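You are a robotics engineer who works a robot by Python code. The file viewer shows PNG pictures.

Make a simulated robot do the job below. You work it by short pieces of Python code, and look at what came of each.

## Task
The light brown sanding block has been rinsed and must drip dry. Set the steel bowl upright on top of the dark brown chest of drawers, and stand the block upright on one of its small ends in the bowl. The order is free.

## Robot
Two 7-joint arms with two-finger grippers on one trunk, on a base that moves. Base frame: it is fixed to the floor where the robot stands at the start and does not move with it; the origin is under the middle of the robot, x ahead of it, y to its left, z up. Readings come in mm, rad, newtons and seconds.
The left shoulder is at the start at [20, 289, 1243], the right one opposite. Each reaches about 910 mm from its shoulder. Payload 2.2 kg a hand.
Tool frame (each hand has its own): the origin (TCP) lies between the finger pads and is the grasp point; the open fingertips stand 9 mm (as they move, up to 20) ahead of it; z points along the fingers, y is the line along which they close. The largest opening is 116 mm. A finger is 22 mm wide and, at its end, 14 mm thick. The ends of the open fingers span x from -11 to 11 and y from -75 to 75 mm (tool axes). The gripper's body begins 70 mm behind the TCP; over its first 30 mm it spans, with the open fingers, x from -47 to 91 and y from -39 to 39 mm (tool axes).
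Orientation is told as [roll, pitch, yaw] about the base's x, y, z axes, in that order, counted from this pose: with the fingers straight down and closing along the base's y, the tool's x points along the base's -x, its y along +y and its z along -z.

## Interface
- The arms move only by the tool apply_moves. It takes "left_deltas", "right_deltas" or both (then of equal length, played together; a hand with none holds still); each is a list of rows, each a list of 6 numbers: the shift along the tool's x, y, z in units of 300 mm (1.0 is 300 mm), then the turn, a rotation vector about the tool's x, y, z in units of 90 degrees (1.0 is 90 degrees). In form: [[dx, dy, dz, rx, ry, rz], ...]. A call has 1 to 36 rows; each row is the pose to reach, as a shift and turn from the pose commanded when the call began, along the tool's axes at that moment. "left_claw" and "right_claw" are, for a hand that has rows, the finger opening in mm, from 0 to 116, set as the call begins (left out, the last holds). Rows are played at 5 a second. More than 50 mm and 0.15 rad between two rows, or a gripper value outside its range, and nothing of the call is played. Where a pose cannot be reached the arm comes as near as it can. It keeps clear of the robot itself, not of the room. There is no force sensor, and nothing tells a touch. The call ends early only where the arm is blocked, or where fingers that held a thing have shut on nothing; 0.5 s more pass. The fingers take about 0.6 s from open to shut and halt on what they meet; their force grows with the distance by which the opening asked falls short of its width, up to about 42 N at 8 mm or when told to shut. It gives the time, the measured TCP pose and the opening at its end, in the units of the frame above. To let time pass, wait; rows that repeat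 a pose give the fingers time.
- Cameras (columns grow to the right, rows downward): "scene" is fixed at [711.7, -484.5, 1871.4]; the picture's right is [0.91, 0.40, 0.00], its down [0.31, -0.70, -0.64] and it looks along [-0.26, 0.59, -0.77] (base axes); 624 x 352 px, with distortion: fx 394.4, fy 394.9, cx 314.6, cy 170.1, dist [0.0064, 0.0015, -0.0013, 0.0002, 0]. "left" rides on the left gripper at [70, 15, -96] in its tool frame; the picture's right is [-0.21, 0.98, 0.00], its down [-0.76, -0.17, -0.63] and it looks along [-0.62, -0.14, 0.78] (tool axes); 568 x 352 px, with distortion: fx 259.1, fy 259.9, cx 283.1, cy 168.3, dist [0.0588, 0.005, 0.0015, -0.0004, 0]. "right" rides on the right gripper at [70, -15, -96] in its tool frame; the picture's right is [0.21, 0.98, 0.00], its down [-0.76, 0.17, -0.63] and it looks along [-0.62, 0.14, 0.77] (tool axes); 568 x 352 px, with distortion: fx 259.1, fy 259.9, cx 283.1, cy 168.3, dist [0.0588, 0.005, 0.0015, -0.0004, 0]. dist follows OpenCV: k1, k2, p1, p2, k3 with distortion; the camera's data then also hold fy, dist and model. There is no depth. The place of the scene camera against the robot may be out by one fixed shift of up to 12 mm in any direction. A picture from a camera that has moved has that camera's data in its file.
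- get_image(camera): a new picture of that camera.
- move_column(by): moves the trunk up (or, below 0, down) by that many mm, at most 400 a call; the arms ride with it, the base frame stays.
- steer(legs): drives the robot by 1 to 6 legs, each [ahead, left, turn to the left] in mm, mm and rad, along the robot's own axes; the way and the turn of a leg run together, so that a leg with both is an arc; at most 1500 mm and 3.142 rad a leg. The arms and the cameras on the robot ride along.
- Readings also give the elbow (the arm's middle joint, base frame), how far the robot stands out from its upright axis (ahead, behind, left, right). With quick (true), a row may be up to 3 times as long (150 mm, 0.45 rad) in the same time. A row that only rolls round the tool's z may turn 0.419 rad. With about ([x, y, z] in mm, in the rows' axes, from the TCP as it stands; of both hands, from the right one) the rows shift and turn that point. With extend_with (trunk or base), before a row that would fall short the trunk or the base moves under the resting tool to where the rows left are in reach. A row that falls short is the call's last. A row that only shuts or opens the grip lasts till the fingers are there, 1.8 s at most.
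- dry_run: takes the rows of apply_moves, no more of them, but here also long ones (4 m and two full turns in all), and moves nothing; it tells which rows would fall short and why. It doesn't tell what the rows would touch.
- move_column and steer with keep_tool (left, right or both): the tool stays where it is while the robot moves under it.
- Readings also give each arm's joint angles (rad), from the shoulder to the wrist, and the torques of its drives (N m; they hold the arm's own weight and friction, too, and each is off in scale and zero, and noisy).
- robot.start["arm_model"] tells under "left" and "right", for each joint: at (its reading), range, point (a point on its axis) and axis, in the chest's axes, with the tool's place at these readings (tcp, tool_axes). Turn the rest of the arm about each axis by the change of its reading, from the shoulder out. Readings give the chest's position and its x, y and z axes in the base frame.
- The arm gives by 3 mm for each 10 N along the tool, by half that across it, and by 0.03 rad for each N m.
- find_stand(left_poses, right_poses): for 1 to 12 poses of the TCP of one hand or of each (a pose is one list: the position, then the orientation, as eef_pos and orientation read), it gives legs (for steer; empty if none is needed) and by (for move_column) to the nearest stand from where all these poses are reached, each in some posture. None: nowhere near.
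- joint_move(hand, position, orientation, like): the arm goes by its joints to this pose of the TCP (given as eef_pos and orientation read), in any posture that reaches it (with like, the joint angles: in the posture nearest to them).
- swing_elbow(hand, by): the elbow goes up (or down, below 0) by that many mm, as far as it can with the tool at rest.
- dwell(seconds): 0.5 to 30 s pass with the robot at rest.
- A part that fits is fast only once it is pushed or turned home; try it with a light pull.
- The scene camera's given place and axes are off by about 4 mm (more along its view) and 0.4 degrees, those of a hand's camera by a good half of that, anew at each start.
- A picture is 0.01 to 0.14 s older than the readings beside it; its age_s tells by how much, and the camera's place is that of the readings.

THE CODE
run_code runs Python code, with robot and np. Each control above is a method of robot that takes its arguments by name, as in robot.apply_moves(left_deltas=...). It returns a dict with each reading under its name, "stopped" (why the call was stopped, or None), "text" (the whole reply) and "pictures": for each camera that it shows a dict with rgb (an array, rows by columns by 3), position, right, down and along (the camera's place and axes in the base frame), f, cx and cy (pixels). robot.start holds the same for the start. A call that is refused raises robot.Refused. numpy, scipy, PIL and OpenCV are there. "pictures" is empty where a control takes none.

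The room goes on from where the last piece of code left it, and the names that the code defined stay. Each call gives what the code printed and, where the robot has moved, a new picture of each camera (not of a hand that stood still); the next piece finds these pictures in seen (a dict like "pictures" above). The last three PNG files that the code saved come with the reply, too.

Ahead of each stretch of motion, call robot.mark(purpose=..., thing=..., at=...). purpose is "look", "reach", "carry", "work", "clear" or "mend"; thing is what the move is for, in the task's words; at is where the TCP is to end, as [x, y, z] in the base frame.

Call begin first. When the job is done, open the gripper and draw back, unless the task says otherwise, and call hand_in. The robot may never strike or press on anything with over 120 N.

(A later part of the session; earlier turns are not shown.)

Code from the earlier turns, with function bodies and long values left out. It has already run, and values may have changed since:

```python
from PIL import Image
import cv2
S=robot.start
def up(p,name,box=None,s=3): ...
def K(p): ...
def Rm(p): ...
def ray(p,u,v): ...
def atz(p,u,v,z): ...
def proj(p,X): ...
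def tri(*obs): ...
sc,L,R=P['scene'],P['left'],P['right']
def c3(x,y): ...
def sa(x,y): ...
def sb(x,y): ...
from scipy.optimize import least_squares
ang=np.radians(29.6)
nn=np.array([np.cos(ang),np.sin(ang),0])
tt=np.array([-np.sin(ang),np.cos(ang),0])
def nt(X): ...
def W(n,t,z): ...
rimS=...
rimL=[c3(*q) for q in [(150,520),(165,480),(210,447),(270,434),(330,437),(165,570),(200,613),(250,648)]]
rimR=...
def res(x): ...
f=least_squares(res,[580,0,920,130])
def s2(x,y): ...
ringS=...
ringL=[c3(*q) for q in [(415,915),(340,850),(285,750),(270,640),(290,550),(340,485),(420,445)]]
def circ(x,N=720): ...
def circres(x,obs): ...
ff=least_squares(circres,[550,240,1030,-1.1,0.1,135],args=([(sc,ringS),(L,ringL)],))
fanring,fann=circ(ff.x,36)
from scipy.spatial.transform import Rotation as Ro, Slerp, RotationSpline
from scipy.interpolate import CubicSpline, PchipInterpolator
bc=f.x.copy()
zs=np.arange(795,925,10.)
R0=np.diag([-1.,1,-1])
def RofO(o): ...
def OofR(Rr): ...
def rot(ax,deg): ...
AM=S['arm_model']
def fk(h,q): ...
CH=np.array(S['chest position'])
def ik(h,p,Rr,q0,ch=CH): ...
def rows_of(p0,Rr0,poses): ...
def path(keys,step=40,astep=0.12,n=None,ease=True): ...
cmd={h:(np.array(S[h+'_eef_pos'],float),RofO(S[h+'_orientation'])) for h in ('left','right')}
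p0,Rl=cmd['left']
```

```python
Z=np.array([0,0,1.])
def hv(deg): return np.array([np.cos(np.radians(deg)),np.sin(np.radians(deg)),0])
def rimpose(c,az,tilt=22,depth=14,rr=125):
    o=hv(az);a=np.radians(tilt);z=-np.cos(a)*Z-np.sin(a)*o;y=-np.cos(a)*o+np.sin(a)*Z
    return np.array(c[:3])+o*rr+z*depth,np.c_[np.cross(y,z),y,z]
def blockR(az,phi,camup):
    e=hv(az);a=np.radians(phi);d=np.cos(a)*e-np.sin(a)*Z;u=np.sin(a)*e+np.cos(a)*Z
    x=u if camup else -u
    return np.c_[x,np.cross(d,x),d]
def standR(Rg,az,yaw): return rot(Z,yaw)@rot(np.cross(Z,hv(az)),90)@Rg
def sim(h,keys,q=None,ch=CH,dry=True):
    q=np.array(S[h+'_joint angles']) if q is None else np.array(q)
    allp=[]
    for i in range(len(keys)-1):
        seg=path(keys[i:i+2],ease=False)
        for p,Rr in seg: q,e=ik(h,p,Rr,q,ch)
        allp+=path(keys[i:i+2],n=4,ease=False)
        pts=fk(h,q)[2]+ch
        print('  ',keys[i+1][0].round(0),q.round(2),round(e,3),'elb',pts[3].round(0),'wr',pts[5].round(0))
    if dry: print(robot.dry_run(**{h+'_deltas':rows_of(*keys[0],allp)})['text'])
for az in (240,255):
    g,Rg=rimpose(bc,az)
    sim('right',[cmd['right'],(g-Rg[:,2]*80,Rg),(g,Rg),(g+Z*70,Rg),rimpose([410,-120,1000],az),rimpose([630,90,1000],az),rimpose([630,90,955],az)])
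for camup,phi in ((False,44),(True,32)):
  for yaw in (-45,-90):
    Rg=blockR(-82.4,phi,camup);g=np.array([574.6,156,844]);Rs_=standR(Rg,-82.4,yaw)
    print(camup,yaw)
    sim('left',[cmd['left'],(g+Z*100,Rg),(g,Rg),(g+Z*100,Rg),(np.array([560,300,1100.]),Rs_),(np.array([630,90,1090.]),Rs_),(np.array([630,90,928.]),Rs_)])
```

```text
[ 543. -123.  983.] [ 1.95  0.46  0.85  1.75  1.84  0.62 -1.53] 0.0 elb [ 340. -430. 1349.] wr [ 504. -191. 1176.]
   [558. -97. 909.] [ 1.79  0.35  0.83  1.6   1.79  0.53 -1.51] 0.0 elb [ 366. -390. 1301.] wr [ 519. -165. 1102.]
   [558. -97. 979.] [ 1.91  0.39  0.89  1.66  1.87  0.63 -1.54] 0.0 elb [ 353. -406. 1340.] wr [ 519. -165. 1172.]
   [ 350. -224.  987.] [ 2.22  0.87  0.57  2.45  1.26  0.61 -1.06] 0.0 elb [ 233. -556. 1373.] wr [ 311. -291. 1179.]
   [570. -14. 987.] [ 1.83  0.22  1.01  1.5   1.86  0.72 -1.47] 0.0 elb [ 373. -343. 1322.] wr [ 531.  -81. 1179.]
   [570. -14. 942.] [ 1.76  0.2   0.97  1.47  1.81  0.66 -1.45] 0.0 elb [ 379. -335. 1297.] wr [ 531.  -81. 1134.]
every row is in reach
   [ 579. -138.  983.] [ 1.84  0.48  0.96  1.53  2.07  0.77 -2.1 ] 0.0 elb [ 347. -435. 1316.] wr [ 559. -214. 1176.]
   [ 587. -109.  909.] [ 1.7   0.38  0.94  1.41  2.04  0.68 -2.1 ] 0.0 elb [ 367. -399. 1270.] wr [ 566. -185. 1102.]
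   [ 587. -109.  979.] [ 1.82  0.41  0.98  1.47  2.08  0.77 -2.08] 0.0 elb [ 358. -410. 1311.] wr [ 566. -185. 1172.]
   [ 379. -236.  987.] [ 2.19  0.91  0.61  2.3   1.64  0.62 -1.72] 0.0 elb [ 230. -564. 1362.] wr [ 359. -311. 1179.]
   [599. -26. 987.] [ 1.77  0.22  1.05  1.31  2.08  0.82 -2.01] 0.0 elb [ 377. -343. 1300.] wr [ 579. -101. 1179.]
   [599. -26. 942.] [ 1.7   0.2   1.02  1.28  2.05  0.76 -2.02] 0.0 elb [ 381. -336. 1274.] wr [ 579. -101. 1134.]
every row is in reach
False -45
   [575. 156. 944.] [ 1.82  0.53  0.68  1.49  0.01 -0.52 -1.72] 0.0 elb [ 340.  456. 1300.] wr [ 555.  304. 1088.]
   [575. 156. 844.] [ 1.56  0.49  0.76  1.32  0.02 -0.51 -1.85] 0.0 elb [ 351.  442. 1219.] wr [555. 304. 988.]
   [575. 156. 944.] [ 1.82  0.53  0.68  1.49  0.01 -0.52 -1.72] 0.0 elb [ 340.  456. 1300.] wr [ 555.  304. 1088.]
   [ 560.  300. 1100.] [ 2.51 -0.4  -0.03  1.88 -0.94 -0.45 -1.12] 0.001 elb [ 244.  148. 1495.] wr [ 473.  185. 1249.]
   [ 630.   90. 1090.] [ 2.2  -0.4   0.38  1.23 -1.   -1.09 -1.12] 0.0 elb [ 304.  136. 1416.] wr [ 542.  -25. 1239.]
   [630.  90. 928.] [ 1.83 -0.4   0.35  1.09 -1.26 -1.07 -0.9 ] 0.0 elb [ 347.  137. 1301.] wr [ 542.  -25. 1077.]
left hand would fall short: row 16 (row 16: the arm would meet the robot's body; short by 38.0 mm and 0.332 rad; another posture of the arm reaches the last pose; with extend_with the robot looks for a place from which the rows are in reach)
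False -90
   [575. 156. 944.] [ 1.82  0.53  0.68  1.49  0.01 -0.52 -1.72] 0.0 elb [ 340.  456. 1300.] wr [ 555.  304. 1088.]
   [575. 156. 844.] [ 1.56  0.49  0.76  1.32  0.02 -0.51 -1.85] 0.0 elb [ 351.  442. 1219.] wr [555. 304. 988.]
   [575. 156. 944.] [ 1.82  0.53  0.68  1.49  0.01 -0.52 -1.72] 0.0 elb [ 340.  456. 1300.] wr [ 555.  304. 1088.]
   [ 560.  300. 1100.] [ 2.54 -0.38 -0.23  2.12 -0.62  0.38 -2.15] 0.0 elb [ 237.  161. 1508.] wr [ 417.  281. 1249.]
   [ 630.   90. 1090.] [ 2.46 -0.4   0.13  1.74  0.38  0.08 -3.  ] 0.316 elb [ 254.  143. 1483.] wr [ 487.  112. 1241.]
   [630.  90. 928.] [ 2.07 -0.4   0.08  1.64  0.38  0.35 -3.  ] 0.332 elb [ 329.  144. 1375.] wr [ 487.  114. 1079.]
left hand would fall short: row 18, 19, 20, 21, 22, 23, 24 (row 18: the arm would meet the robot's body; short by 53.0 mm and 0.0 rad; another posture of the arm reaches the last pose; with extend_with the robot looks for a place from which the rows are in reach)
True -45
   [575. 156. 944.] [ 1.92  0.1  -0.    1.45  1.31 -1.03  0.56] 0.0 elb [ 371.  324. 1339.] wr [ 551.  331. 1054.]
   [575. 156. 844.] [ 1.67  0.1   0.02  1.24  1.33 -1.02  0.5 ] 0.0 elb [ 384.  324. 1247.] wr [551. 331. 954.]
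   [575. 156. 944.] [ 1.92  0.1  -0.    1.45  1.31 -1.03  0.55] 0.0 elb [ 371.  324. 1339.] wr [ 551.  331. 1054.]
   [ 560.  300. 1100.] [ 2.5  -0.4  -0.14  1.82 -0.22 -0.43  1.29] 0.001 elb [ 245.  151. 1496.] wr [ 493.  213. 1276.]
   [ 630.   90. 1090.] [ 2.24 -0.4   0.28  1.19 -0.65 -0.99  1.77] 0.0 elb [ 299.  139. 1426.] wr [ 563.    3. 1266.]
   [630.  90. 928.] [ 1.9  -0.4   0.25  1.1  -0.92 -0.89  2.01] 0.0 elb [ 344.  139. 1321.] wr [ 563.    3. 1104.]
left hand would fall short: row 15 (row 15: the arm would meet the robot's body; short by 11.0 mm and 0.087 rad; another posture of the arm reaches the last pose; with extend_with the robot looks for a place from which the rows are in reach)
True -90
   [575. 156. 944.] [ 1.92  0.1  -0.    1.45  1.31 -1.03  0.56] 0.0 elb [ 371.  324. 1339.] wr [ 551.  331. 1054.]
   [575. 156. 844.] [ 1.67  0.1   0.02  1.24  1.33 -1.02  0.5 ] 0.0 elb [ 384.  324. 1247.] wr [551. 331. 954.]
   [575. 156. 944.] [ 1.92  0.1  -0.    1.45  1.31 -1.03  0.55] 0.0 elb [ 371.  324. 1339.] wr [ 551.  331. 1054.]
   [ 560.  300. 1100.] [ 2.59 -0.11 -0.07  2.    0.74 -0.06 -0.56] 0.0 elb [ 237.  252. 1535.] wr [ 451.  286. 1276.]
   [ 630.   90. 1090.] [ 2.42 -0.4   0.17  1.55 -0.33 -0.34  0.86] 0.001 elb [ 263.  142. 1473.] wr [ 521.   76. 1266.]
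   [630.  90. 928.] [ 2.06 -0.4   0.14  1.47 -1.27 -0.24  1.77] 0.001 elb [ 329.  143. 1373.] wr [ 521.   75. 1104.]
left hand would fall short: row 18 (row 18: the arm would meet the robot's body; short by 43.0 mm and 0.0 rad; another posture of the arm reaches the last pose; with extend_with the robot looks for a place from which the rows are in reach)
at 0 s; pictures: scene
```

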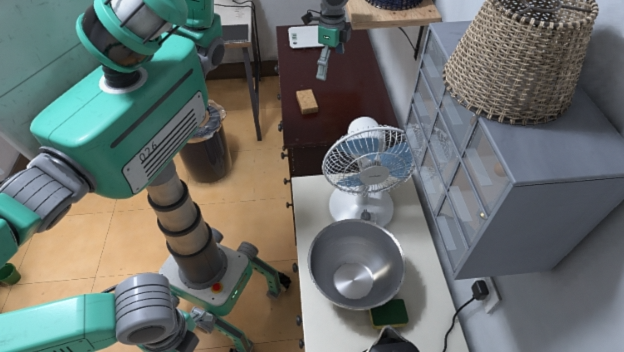

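```python
X,e=tri((sc,*sa(928,302)),(L,*c3(1669,620)));print('bracket',nt(X),e)
print('skirt',nt(atz(L,*c3(935,133),0)),nt(atz(L,*c3(1005,75),0)))
for az in (245,):
    g,Rg=rimpose(bc,az)
    sim('right',[cmd['right'],(g-Rg[:,2]*80,Rg),(g,Rg),(g+Z*70,Rg),rimpose([420,-120,1000],az),rimpose([620,240,1000],az),rimpose([620,240,955],az)])
for camup,phi in ((False,44),(True,32)):
  for yaw in (-25,-45):
    Rg=blockR(-82.4,phi,camup);g=np.array([585,336,844]);Rs_=standR(Rg,-82.4,yaw)
    print(camup,yaw)
    sim('left',[cmd['left'],(g+Z*100,Rg),(g,Rg),(g+Z*80,Rg),(np.array([560,480,1080.]),Rs_),(np.array([620,240,1080.]),Rs_),(np.array([620,240,928.]),Rs_)])
```

```text
bracket [ 810.68   277.254 1123.85 ] [0.280098150279981, 0.2800981502807149]
skirt [800.811  92.564   0.   ] [809.244 217.324  -0.   ]
   [ 554. -129.  983.] [ 1.91  0.48  0.89  1.68  1.93  0.66 -1.73] 0.0 elb [ 341. -435. 1338.] wr [ 521. -200. 1176.]
   [ 567. -102.  909.] [ 1.76  0.36  0.86  1.54  1.88  0.57 -1.72] 0.0 elb [ 366. -396. 1291.] wr [ 534. -173. 1102.]
   [ 567. -102.  979.] [ 1.88  0.41  0.91  1.61  1.95  0.67 -1.73] 0.0 elb [ 354. -410. 1330.] wr [ 534. -173. 1172.]
   [ 369. -229.  987.] [ 2.22  0.87  0.57  2.37  1.43  0.58 -1.32] 0.0 elb [ 234. -555. 1374.] wr [ 337. -299. 1179.]
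   [569. 131. 987.] [ 1.72 -0.12  1.11  1.12  1.93  0.84 -1.57] 0.0 elb [ 376. -217. 1284.] wr [ 536.   61. 1179.]
   [569. 131. 942.] [ 1.65 -0.14  1.07  1.08  1.9   0.78 -1.57] 0.0 elb [ 377. -210. 1257.] wr [ 536.   61. 1134.]
every row is in reach
False -25
   [585. 336. 944.] [ 1.84  0.73  0.53  1.28  0.06 -0.87 -1.94] 0.0 elb [ 299.  519. 1293.] wr [ 565.  484. 1088.]
   [585 336 844] [ 1.57  0.67  0.62  1.08  0.12 -0.87 -2.08] 0.0 elb [ 318.  499. 1217.] wr [565. 484. 988.]
   [585. 336. 924.] [ 1.79  0.72  0.55  1.25  0.08 -0.86 -1.97] 0.0 elb [ 304.  516. 1279.] wr [ 565.  484. 1068.]
   [ 560.  480. 1080.] [ 2.27 -0.29 -0.44  1.74 -0.54 -0.4  -1.42] 0.0 elb [ 307.  197. 1450.] wr [ 517.  342. 1229.]
   [ 620.  240. 1080.] [ 2.23 -0.4   0.01  1.34 -0.66 -0.98 -1.13] 0.0 elb [ 304.  146. 1423.] wr [ 577.  102. 1229.]
   [620. 240. 928.] [ 1.89 -0.4  -0.04  1.22 -0.81 -0.9  -0.91] 0.0 elb [ 348.  148. 1321.] wr [ 577.  102. 1077.]
every row is in reach
False -45
   [585. 336. 944.] [ 1.84  0.73  0.53  1.28  0.06 -0.87 -1.94] 0.0 elb [ 299.  519. 1293.] wr [ 565.  484. 1088.]
   [585 336 844] [ 1.57  0.67  0.62  1.08  0.12 -0.87 -2.08] 0.0 elb [ 318.  499. 1217.] wr [565. 484. 988.]
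   [585. 336. 924.] [ 1.79  0.72  0.55  1.25  0.08 -0.86 -1.97] 0.0 elb [ 304.  516. 1279.] wr [ 565.  484. 1068.]
   [ 560.  480. 1080.] [ 2.3  -0.32 -0.51  1.9  -0.54 -0.02 -1.67] 0.0 elb [ 298.  188. 1457.] wr [ 472.  365. 1229.]
   [ 620.  240. 1080.] [ 2.34 -0.4   0.03  1.58 -0.86 -0.64 -1.19] 0.0 elb [ 282.  146. 1454.] wr [ 532.  125. 1229.]
   [620. 240. 928.] [ 1.99 -0.4  -0.02  1.47 -1.17 -0.61 -0.81] 0.0 elb [ 339.  147. 1353.] wr [ 532.  125. 1077.]
left hand would fall short: row 17 (row 17: the arm would meet the robot's body; short by 55.0 mm and 0.0 rad; another posture of the arm reaches the last pose; with extend_with the robot looks for a place from which the rows are in reach)
True -25
   [585. 336. 944.] [ 1.84  0.34 -0.17  1.19  1.1  -1.31  0.63] 0.0 elb [ 358.  413. 1305.] wr [ 562.  511. 1054.]
   [585 336 844] [ 1.56  0.34 -0.1   0.94  1.14 -1.31  0.61] 0.0 elb [ 362.  413. 1208.] wr [562. 511. 954.]
   [585. 336. 924.] [ 1.79  0.34 -0.15  1.15  1.11 -1.3   0.62] 0.0 elb [ 361.  414. 1287.] wr [ 562.  511. 1034.]
   [ 560.  480. 1080.] [ 2.17 -0.4  -0.73  1.68  0.58 -0.54  0.7 ] 0.0 elb [ 317.  166. 1417.] wr [ 527.  375. 1256.]
   [ 620.  240. 1080.] [ 2.26 -0.4  -0.09  1.34 -0.3  -0.89  1.72] 0.0 elb [ 300.  149. 1432.] wr [ 587.  135. 1256.]
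   [620. 240. 928.] [ 1.95 -0.4  -0.13  1.26 -0.44 -0.74  1.93] 0.0 elb [ 345.  150. 1338.] wr [ 587.  135. 1104.]
left hand would fall short: row 16 (row 16: the arm would meet the robot's body; short by 5.0 mm and 0.035 rad; another posture of the arm reaches the last pose; with extend_with the robot looks for a place from which the rows are in reach)
True -45
   [585. 336. 944.] [ 1.84  0.34 -0.17  1.19  1.1  -1.31  0.63] 0.0 elb [ 358.  413. 1305.] wr [ 562.  511. 1054.]
   [585 336 844] [ 1.56  0.34 -0.1   0.94  1.14 -1.31  0.61] 0.0 elb [ 362.  413. 1208.] wr [562. 511. 954.]
   [585. 336. 924.] [ 1.79  0.34 -0.15  1.15  1.11 -1.3   0.62] 0.0 elb [ 361.  414. 1287.] wr [ 562.  511. 1034.]
   [ 560.  480. 1080.] [ 2.3  -0.28 -0.58  1.8   0.75 -0.3   0.13] 0.0 elb [ 302.  203. 1460.] wr [ 493.  393. 1256.]
   [ 620.  240. 1080.] [ 2.34 -0.4  -0.07  1.52 -0.33 -0.61  1.45] 0.0 elb [ 282.  149. 1456.] wr [ 553.  153. 1256.]
   [620. 240. 928.] [ 2.02 -0.4  -0.11  1.44 -0.62 -0.46  1.81] 0.0 elb [ 336.  150. 1362.] wr [ 553.  153. 1104.]
left hand would fall short: row 17 (row 17: the arm would meet the robot's body; short by 36.0 mm and 0.0 rad; another posture of the arm reaches the last pose; with extend_with the robot looks for a place from which the rows are in reach)
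at 0 s; pictures: scene
```

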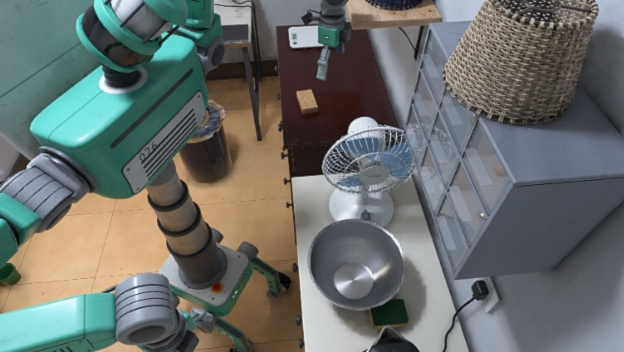

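```python
last=S
def go(left=None,right=None,lc=None,rc=None,dry=False,**kw):
    a={}
    for h,ps,c in (('left',left,lc),('right',right,rc)):
        if ps is not None:
            a[h+'_deltas']=rows_of(*cmd[h],ps)
            if c is not None and not dry: a[h+'_claw']=c
    if dry: print(robot.dry_run(**a)['text']);return
    global last
    last=r=robot.apply_moves(**a,**kw)
    for h,ps in (('left',left),('right',right)):
        if ps is not None:
            m=(np.array(r[h+'_eef_pos'],float),RofO(r[h+'_orientation']))
            cmd[h]=ps[-1] if r['stopped'] is None else m
            print(h,m[0],'err',m[0]-ps[-1][0],np.degrees(Ro.from_matrix(m[1]@ps[-1][1].T).as_rotvec()),'w',r[h+'_gripper_width'],'\n q',r[h+'_joint angles'],'tq',r[h+'_joint torques'],'elb',r[h+'_elbow'])
    print('stopped',r['stopped'],'t',r['t'],'chest',r['chest position'])
    return r
AZ=245
g,Rg=rimpose(bc,AZ);pre=g-Rg[:,2]*75
ps=path([cmd['right'],(pre+np.array([-35,-70,60]),Rg),(pre,Rg)],step=42)
print(len(ps))
robot.mark(purpose='reach',thing='steel bowl',at=g.tolist())
r=go(right=ps,rc=60)
print(r['text'])
```

```text
11
right [ 554.4 -128.3  983. ] err [-0.698 -0.539  4.299] [-0.179  0.02  -0.038] w 58.3 
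 q [1.936, 0.468, 0.866, 1.695, 1.937, 0.646, -1.724] tq [21.81, 0.25, 9.54, -1.53, 0.11, -0.45, 0.17] elb [341.4, -431.2, 1345.1]
stopped None t 3.4 chest [4.9, -0.5, 1242.1]
t: 3.4
left_eef_pos: [372.6, 398.8, 1220.2]
left_orientation: [0.0, 0.002, -0.001]
left_gripper_width: 114.3
left_joint angles: [2.971, -0.119, -0.417, 2.075, 0.216, -0.965, -0.522]
left_joint torques: [11.17, -1.07, -1.75, -8.43, 0.02, 0.04, 0.14]
left_elbow: [109.1, 259.1, 1596.5]
right_eef_pos: [554.4, -128.3, 983.0]
right_orientation: [0.381, -0.001, -0.437]
right_gripper_width: 58.3
right_joint angles: [1.936, 0.468, 0.866, 1.695, 1.937, 0.646, -1.724]
right_joint torques: [21.81, 0.25, 9.54, -1.53, 0.11, -0.45, 0.17]
right_elbow: [341.4, -431.2, 1345.1]
right joints allow a turn about the tool's z of: [5.236, -1.222]
trunk travel left (down, up): [-386.0, 104.0]
robot x, y, heading: [0.9, 0.8, -0.003]
stands out: [592.0, 297.0, 474.0, 513.0]
chest position: [4.9, -0.5, 1242.1]
chest axes: [[1.0, 0.0001, -0.0037], [-0.0001, 1.0, -0.0001], [0.0037, 0.0001, 1.0]]
at 3 s; pictures: scene, right
```

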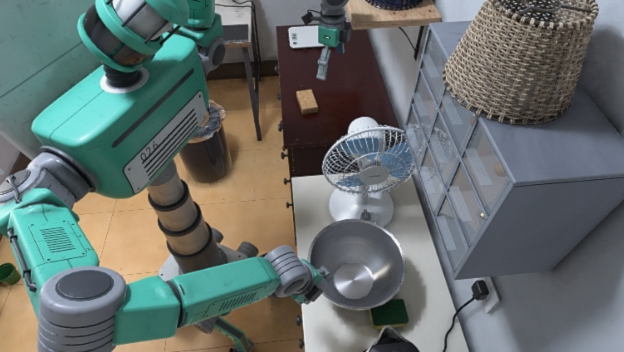

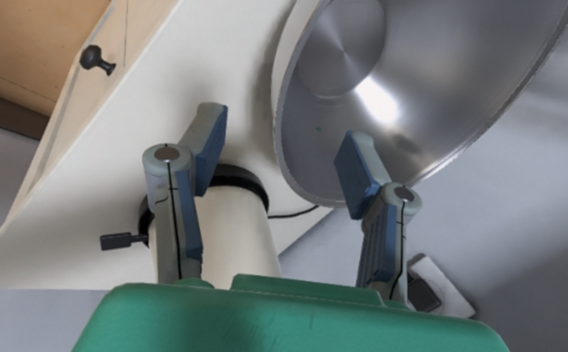

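```python
def pic(c):
    r=robot.get_image(camera=c);return r['pictures'][c],r
R1,r=pic('right');print(r['text']);print(R1['position'],seen['right']['position'])
def ring(c,r_,N=90):
    th=np.linspace(0,2*np.pi,N,endpoint=False);return np.array(c)+r_*np.c_[np.cos(th),np.sin(th),0*th]
def over(p,name,sets,box=None,s=3):
    im=Image.fromarray(p['rgb']);box=box or (0,0,im.width,im.height);im=im.crop(box)
    im=np.array(im.resize((im.width*s,im.height*s),Image.BICUBIC))
    for X,col in zip(sets,[(255,0,0),(0,255,0),(0,120,255),(255,255,0),(255,0,255)]):
        X=np.atleast_2d(X);X=X[(X-p['position'])@p['along']>10]
        if len(X):
          for u,v in proj(p,X):
            if abs(u)<2000 and abs(v)<2000: cv2.circle(im,(int(round((u-box[0]+.5)*s-.5)),int(round((v-box[1]+.5)*s-.5))),2,col,-1)
    Image.fromarray(im).save(name)
over(R1,'a.png',[ring(bc[:3],bc[3]),np.r_[ring([bc[0],bc[1],798],57,40),[[bc[0],bc[1],798]]],g])
```

```text
taken
[ 471.9 -143.5 1064.7] [ 471.9 -143.5 1064.7]
at 3 s; pictures: a.png
```

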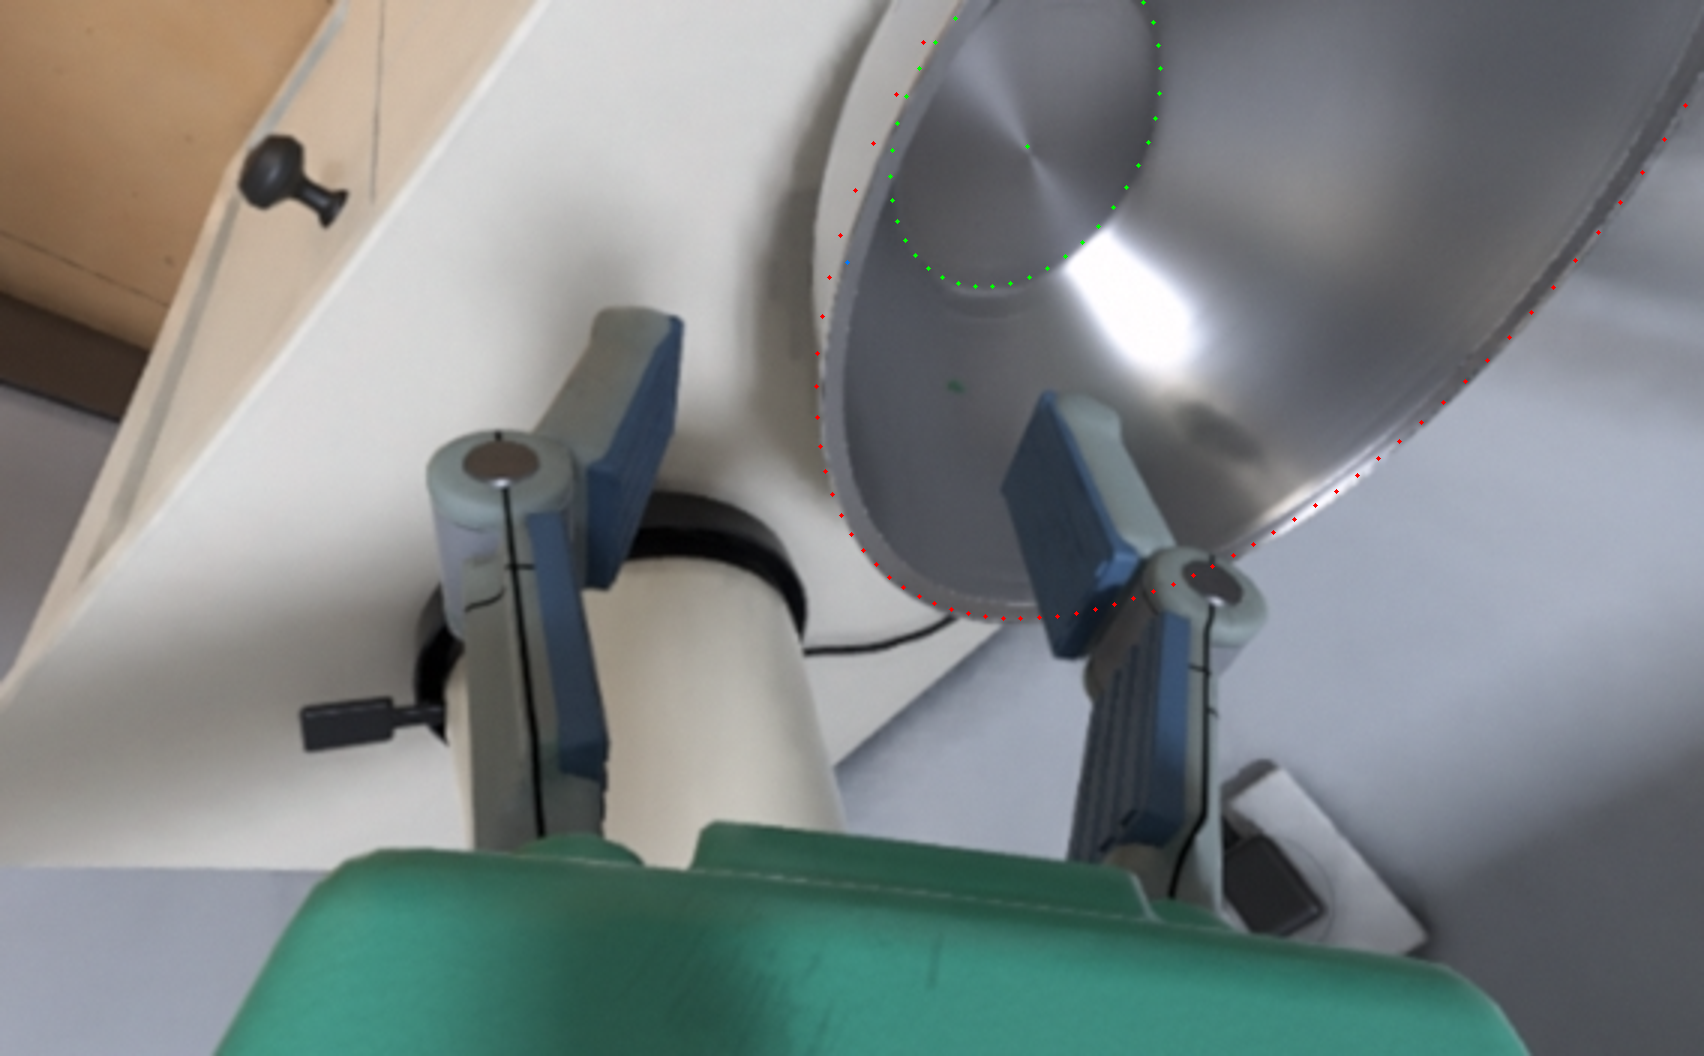

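```python
rimR1=[c3(*q) for q in [(965,2),(925,60),(895,115),(868,180),(845,245),(828,320),(821,400),(832,494),(876,567),(950,612),(1020,622),(1275,537),(1380,456),(1465,383),(1553,285),(1620,195),(1685,97)]]
rimR1in=[c3(*q) for q in [(990,5),(945,62),(915,118),(888,185),(865,250),(850,322),(845,400),(857,485),(895,555),(955,593),(1020,602),(1455,370),(1540,275),(1605,185),(1670,88)]]
def res2(x,obs): return [np.hypot(*(atz(p,*q,x[2])[:2]-x[:2]))-x[3] for p,pts in obs for q in pts]
for obs in ([(R,rimR),(R1,rimR1)],[(R,rimR),(R1,rimR1),(L,rimL)],[(R,rimR),(R1,rimR1),(L,rimL),(sc,rimS)]):
    f2=least_squares(res2,bc,args=(obs,));print(f2.x,np.round(f2.fun,1))
print(np.round(res2(f2.x,[(R1,rimR1in)]),1))
print(tri((R1,*c3(1031,157)),(sc,*sb(468,603))))
for q in [(893,2),(860,62),(830,140),(815,220),(815,290)]:
    print(np.array([np.hypot(*(atz(R1,*c3(*q),z)[:2]-f2.x[:2])) for z in zs]).round(0))
print('cab edge',[nt(atz(R1,*c3(*q),795)) for q in [(545,3),(300,295),(3,697),(3,868),(300,869)]],[nt(atz(R,*c3(*q),795)) for q in [(606,506),(1700,228),(820,805)]])
```

```text
[624.018  10.05  918.204 132.536] [-1.1  1.   1.3  1.1 -1.1 -2.4  1.1 -1.4  1.8  2.8 -0.9 -0.1  0.1 -0.3
 -0.2 -0.5 -0.5  0.3  0.   0.2  0.6  3.1 -1.5  0.6 -0.9 -2.  -1. ]
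[621.089   7.67  920.601 130.707] [-0.   1.7  1.8  1.3 -1.2 -1.2  1.9 -1.   1.8  2.6 -1.5 -0.6 -0.4 -0.7
 -0.7 -0.9 -0.8  0.1 -0.   0.2  0.7  3.1 -1.6  0.4 -1.2 -2.4 -1.5  1.6
  1.   0.7 -0.  -1.7  0.9  0.2 -2.6]
[618.093   6.096 922.308 129.311] [ 0.5  1.8  1.6  0.7 -2.1  0.6  3.1 -0.3  2.   2.3 -2.5 -1.5 -1.2 -1.4
 -1.2 -1.3 -1.   0.2  0.4  1.   1.7  4.  -0.8  0.8 -1.1 -2.5 -2.  -1.1
 -1.3 -0.7 -0.5 -1.2 -2.  -2.4 -4.5  2.9 -1.1  1.9  1.9  0.5  0.6  0.5
 -1.9 -4.8 -4.8  0.4  1.3  2.7  4.2  4.5  1.5  1.5]
[ -6.9  -5.3  -5.3  -6.   -6.1  -6.6  -7.2  -7.   -6.4  -6.9  -8.8 -12.2
 -12.1 -12.5  -9.6]
(array([617.259,   2.181, 806.896]), [0.6583443681274537, 0.658344368127471])
[ 76.  81.  86.  91.  95. 100. 105. 110. 115. 120. 125. 130. 135.]
[ 76.  81.  86.  91.  96. 101. 106. 111. 116. 121. 125. 130. 135.]
[ 80.  84.  88.  93.  97. 102. 106. 111. 116. 120. 125. 130. 135.]
[ 87.  90.  92.  96.  99. 103. 107. 111. 115. 119. 123. 128. 133.]
[ 97.  97.  98. 100. 102. 104. 107. 110. 113. 117. 121. 125. 129.]
cab edge [array([ 390.362, -384.168,  795.   ]), array([ 383.383, -499.994,  795.   ]), array([ 386.642, -701.183,  795.   ]), array([ 423.629, -807.784,  795.   ]), array([ 531.993, -806.817,  795.   ])] [array([ 387.588, -796.015,  795.   ]), array([ 392.541, -144.784,  795.   ]), array([ 808.593, -776.786,  795.   ])]
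at 3 s; pictures: none, as the robot has not moved
```

```python
bc=np.array([620,7,921,130.3])
g,Rg=rimpose(bc,AZ,22,15,126.3)
cmd['right']=(cmd['right'][0]+[0,0,2],cmd['right'][1])
ps=path([cmd['right'],(g,Rg)],step=28)
r=go(right=ps)
r=go(right=[cmd['right']],rc=0)
```

```text
right [568.9 -99.8 909.5] err [-0.098  2.574  2.408] [-0.255 -0.008  0.019] w 58.3 
 q [1.78, 0.36, 0.852, 1.555, 1.883, 0.564, -1.71] tq [22.46, 0.82, 8.56, -1.13, -0.01, -0.63, 0.21] elb [365.7, -392.9, 1296.1]
stopped None t 4.8 chest [5.3, -0.1, 1242.1]
right [ 569.7 -101.9  908.5] err [0.702 0.474 1.408] [ 0.306  0.109 -0.325] w 12.8 
 q [1.777, 0.365, 0.855, 1.555, 1.883, 0.559, -1.709] tq [22.16, 0.78, 8.43, -0.33, 0.0, -0.15, 0.07] elb [363.4, -397.0, 1295.3]
stopped None t 6.2 chest [5.3, -0.2, 1242.0]
at 6 s; pictures: scene, right
```

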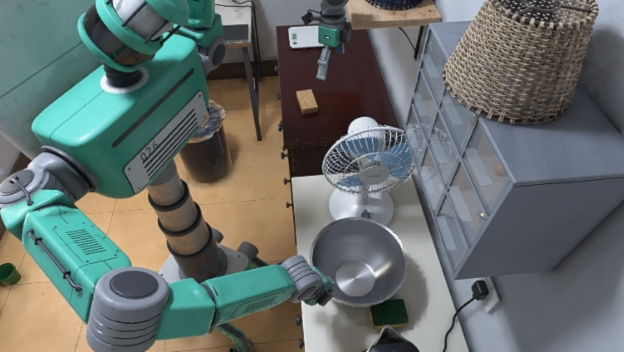

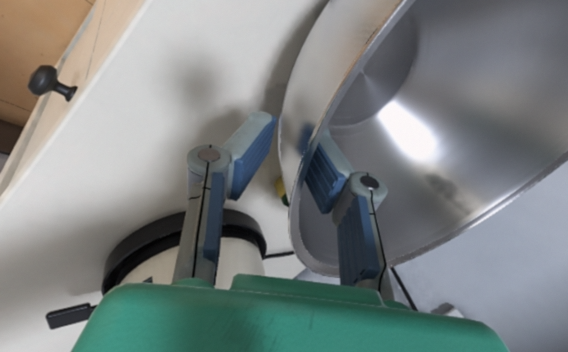

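```python
import time
print(seen['right']['age_s'])
time.sleep(0.4)
R2,r=pic('right');S2,_=pic('scene');print(r.keys())
over(R2,'a.png',[ring(bc[:3],bc[3])]);over(S2,'b.png',[ring(bc[:3],bc[3])],(260,160,510,352),5)
```

```text
0.107
dict_keys(['stopped', 'text', 'taken', 'pictures'])
at 6 s; pictures: a.png, b.png
```

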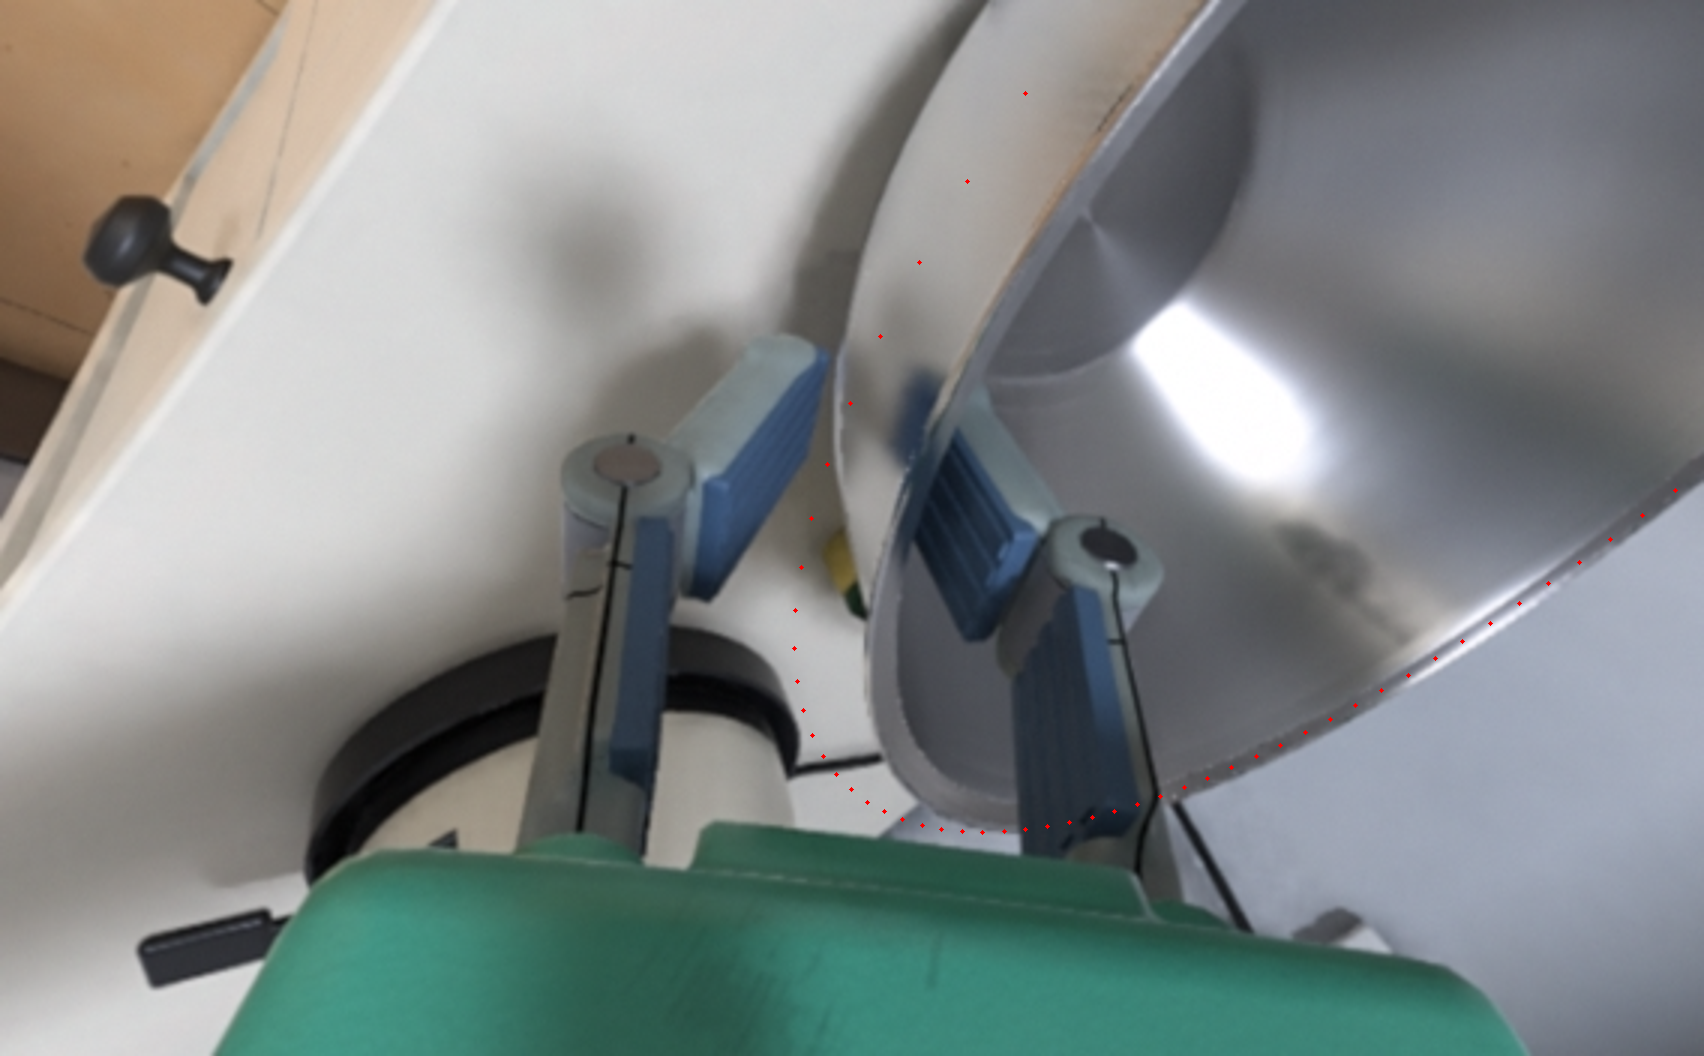

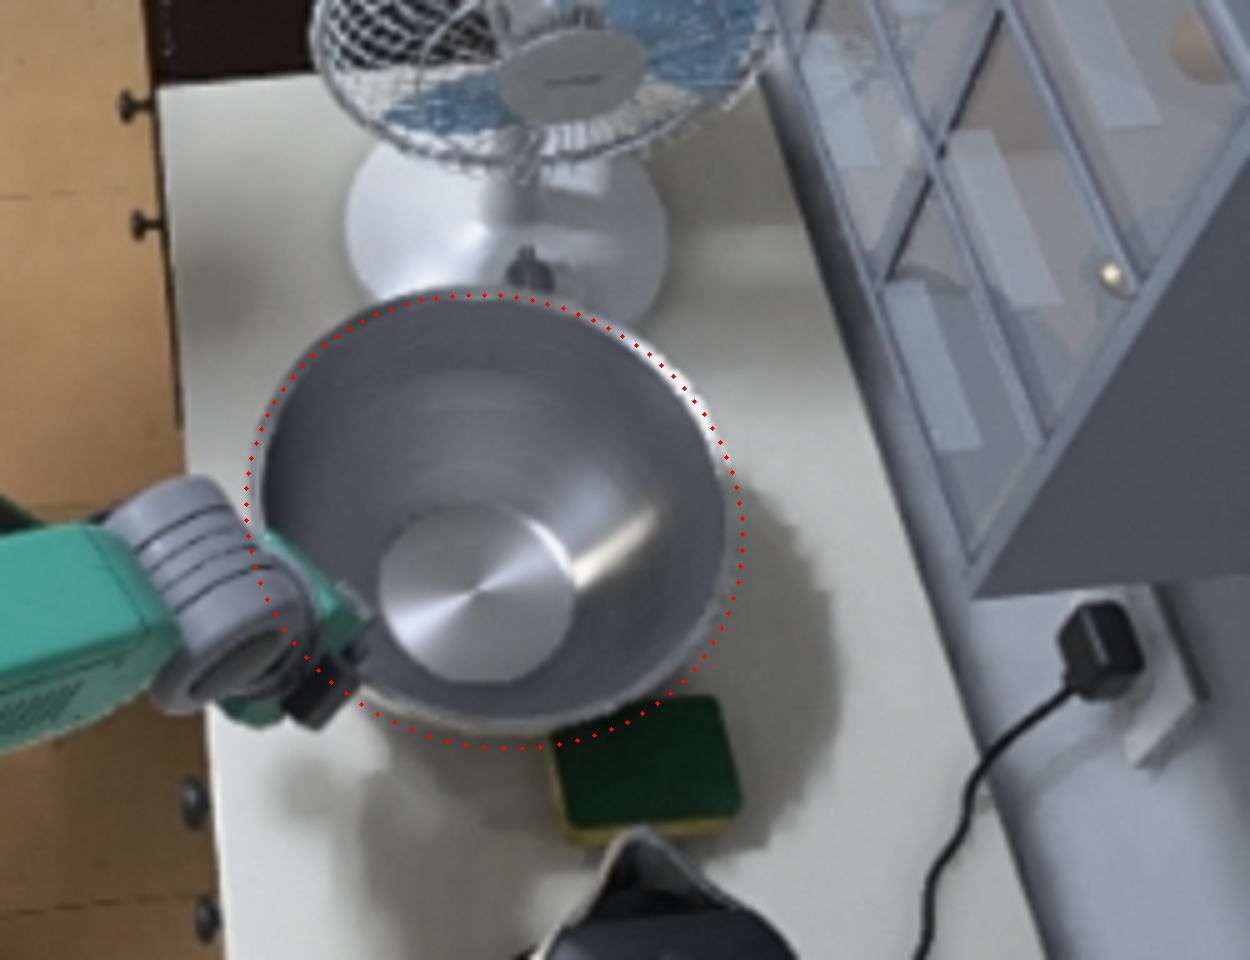

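```python
def toolcam(p,r,h):
    p0=np.array(r[h+'_eef_pos'],float);Rr=RofO(r[h+'_orientation']);q=dict(p)
    q['position']=Rr.T@(p['position']-p0)
    for k in ('right','down','along'): q[k]=Rr.T@p[k]
    return q
TC={'right':toolcam(R,S,'right'),'left':toolcam(L,S,'left')}
print(TC['right']['position'],toolcam(R2,last,'right')['position'])
def atx(p,u,v,x):
    o,d=ray(p,u,v);return o+d*(x-o[0])/d[0]
T=TC['right']
print('open58')
for q,x in (((684,320),11),((618,472),11),((612,588),-11),((1047,392),11),((1002,490),-11),((1115,548),11),((1055,657),-11)): print(q,atx(T,*c3(*q),x))
print('now')
for q,x in (((829,356),11),((730,486),11),((710,600),-11),((808,440),-11),((1015,527),11),((968,640),-11),((955,435),11),((915,540),-11)): print(q,atx(T,*c3(*q),x))
rimR2=[c3(*q) for q in [(1205,2),(1140,90),(1075,180),(1010,280),(960,370),(905,480),(878,570),(866,660),(880,750),(930,812),(1000,832),(1250,765),(1400,680),(1550,585),(1690,490)]]
rimS2=[sb(*q) for q in [(250,490),(275,410),(340,326),(410,292),(480,284),(570,300),(660,350),(714,425),(735,510),(720,600),(665,683),(585,726),(505,737),(425,726)]]
def plane_res(x,obs,rad=130.3):
    n=np.array([x[3],x[4],1.]);n/=np.linalg.norm(n);r=[]
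    for p,pts,w in obs:
        for q in pts:
            o,d=ray(p,*q);X=o+d*((x[:3]-o)@n)/(d@n);r.append(w*(np.linalg.norm(X-x[:3])-rad))
    return r
pm=np.array(last['right_eef_pos']);Rmm=RofO(last['right_orientation'])
for obs in ([(R2,rimR2,1)],[(R2,rimR2,1),(S2,rimS2,.4)]):
    f3=least_squares(plane_res,[620,7,921,0,0],args=(obs,));print(f3.x,np.round(f3.fun,1))
    o=hv(AZ);o[2]=-(f3.x[3:]@o[:2]);print('lip in tool',Rmm.T@(f3.x[:3]+130.3*o-pm))
print(tri((R2,*c3(1091,222)),(S2,*sb(478,592))))
up(R2,'a.png',(170,80,410,290),6)
```

```text
[ 68.816 -15.926 -94.784] [ 68.974 -14.053 -94.463]
open58
(684, 320) [ 11.    -29.027  16.243]
(618, 472) [ 11.    -30.238 -22.977]
(612, 588) [-11.    -30.955 -20.252]
(1047, 392) [11.    30.021 15.855]
(1002, 490) [-11.     30.312  17.498]
(1115, 548) [ 11.     31.153 -21.647]
(1055, 657) [-11.     31.988 -21.068]
now
(829, 356) [11.    -6.317 13.895]
(730, 486) [ 11.    -17.566 -22.139]
(710, 600) [-11.    -17.949 -19.911]
(808, 440) [-11.     -5.974  22.461]
(1015, 527) [ 11.     18.072 -20.82 ]
(968, 640) [-11.     19.004 -20.325]
(955, 435) [11.    12.353 -2.113]
(915, 540) [-11.     12.571  -0.418]
[608.197  15.992 929.381   0.037   0.035] [-1.  -0.8 -0.3  0.3  0.5  1.3  0.9  0.3 -0.7 -1.  -0.6  2.7 -1.8 -1.5
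  1.5]
lip in tool [ 15.      3.464 -27.688]
[619.342  15.137 924.889   0.023   0.018] [ 0.5  0.2  0.2  0.1 -0.2  0.1 -0.6 -1.4 -2.  -1.1  0.4  2.9 -2.8 -2.
  2.7  0.2 -1.9 -1.2 -0.9 -1.  -0.9 -0.3 -1.4 -2.1 -1.8  0.   1.   1.7
  2.6]
lip in tool [  4.532   4.463 -19.574]
(array([620.105,  11.223, 804.156]), [0.09083239582928045, 0.09083239582937506])
at 6 s; pictures: a.png
```

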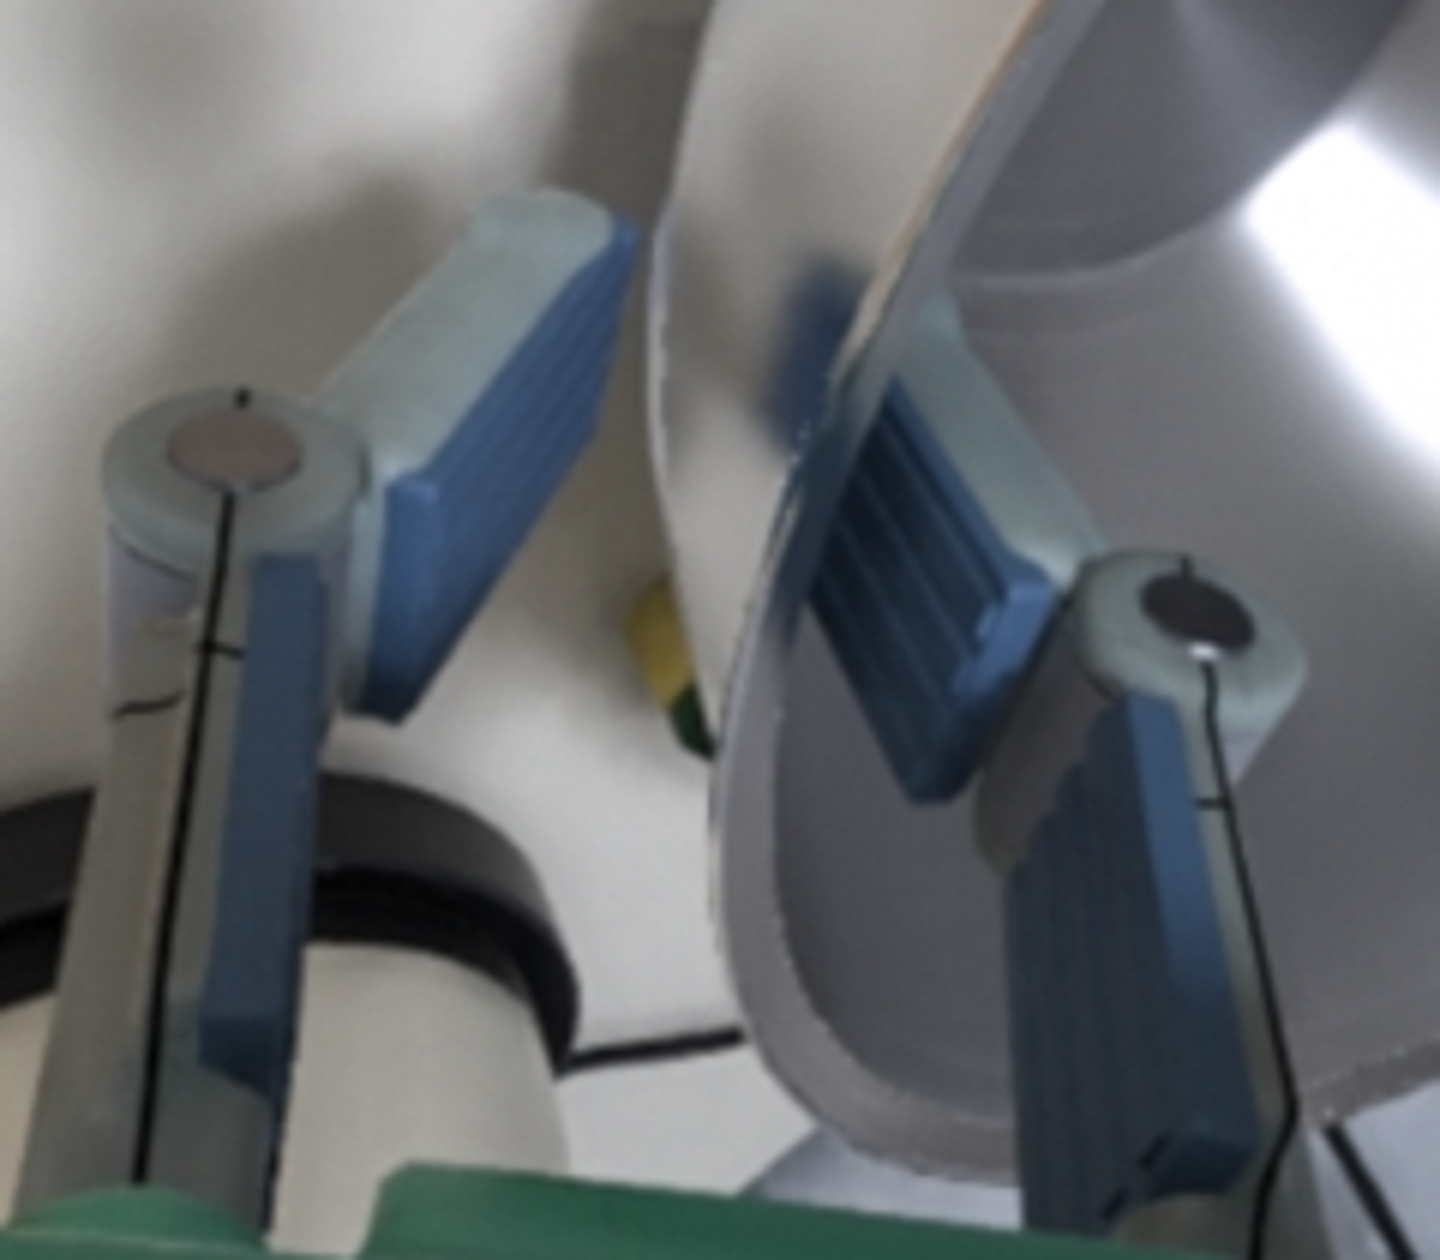

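```python
robot.mark(purpose='carry',thing='steel bowl',at=W(450,280,942).tolist())
p1=g+np.array([-15,-8,70.])
r=go(right=path([cmd['right'],(g+[0,0,25],Rg),(p1,Rg)],step=16))
R3,S3=pic('right')[0],pic('scene')[0]
c=f3.x[:3]+p1-g
over(R3,'a.png',[ring(c,bc[3])]);over(S3,'b.png',[ring(c,bc[3])],(260,160,510,352),5)
```

```text
right [ 552.7 -109.3  977.8] err [-1.298  1.074  0.708] [-0.078  0.1   -0.038] w 11.9 
 q [1.927, 0.424, 0.866, 1.686, 1.93, 0.63, -1.684] tq [23.8, 0.24, 11.32, -1.7, 0.08, -1.15, 0.15] elb [344.7, -414.5, 1341.7]
stopped None t 8.0 chest [6.0, 1.1, 1242.1]
at 8 s; pictures: scene, right, a.png, b.png
```

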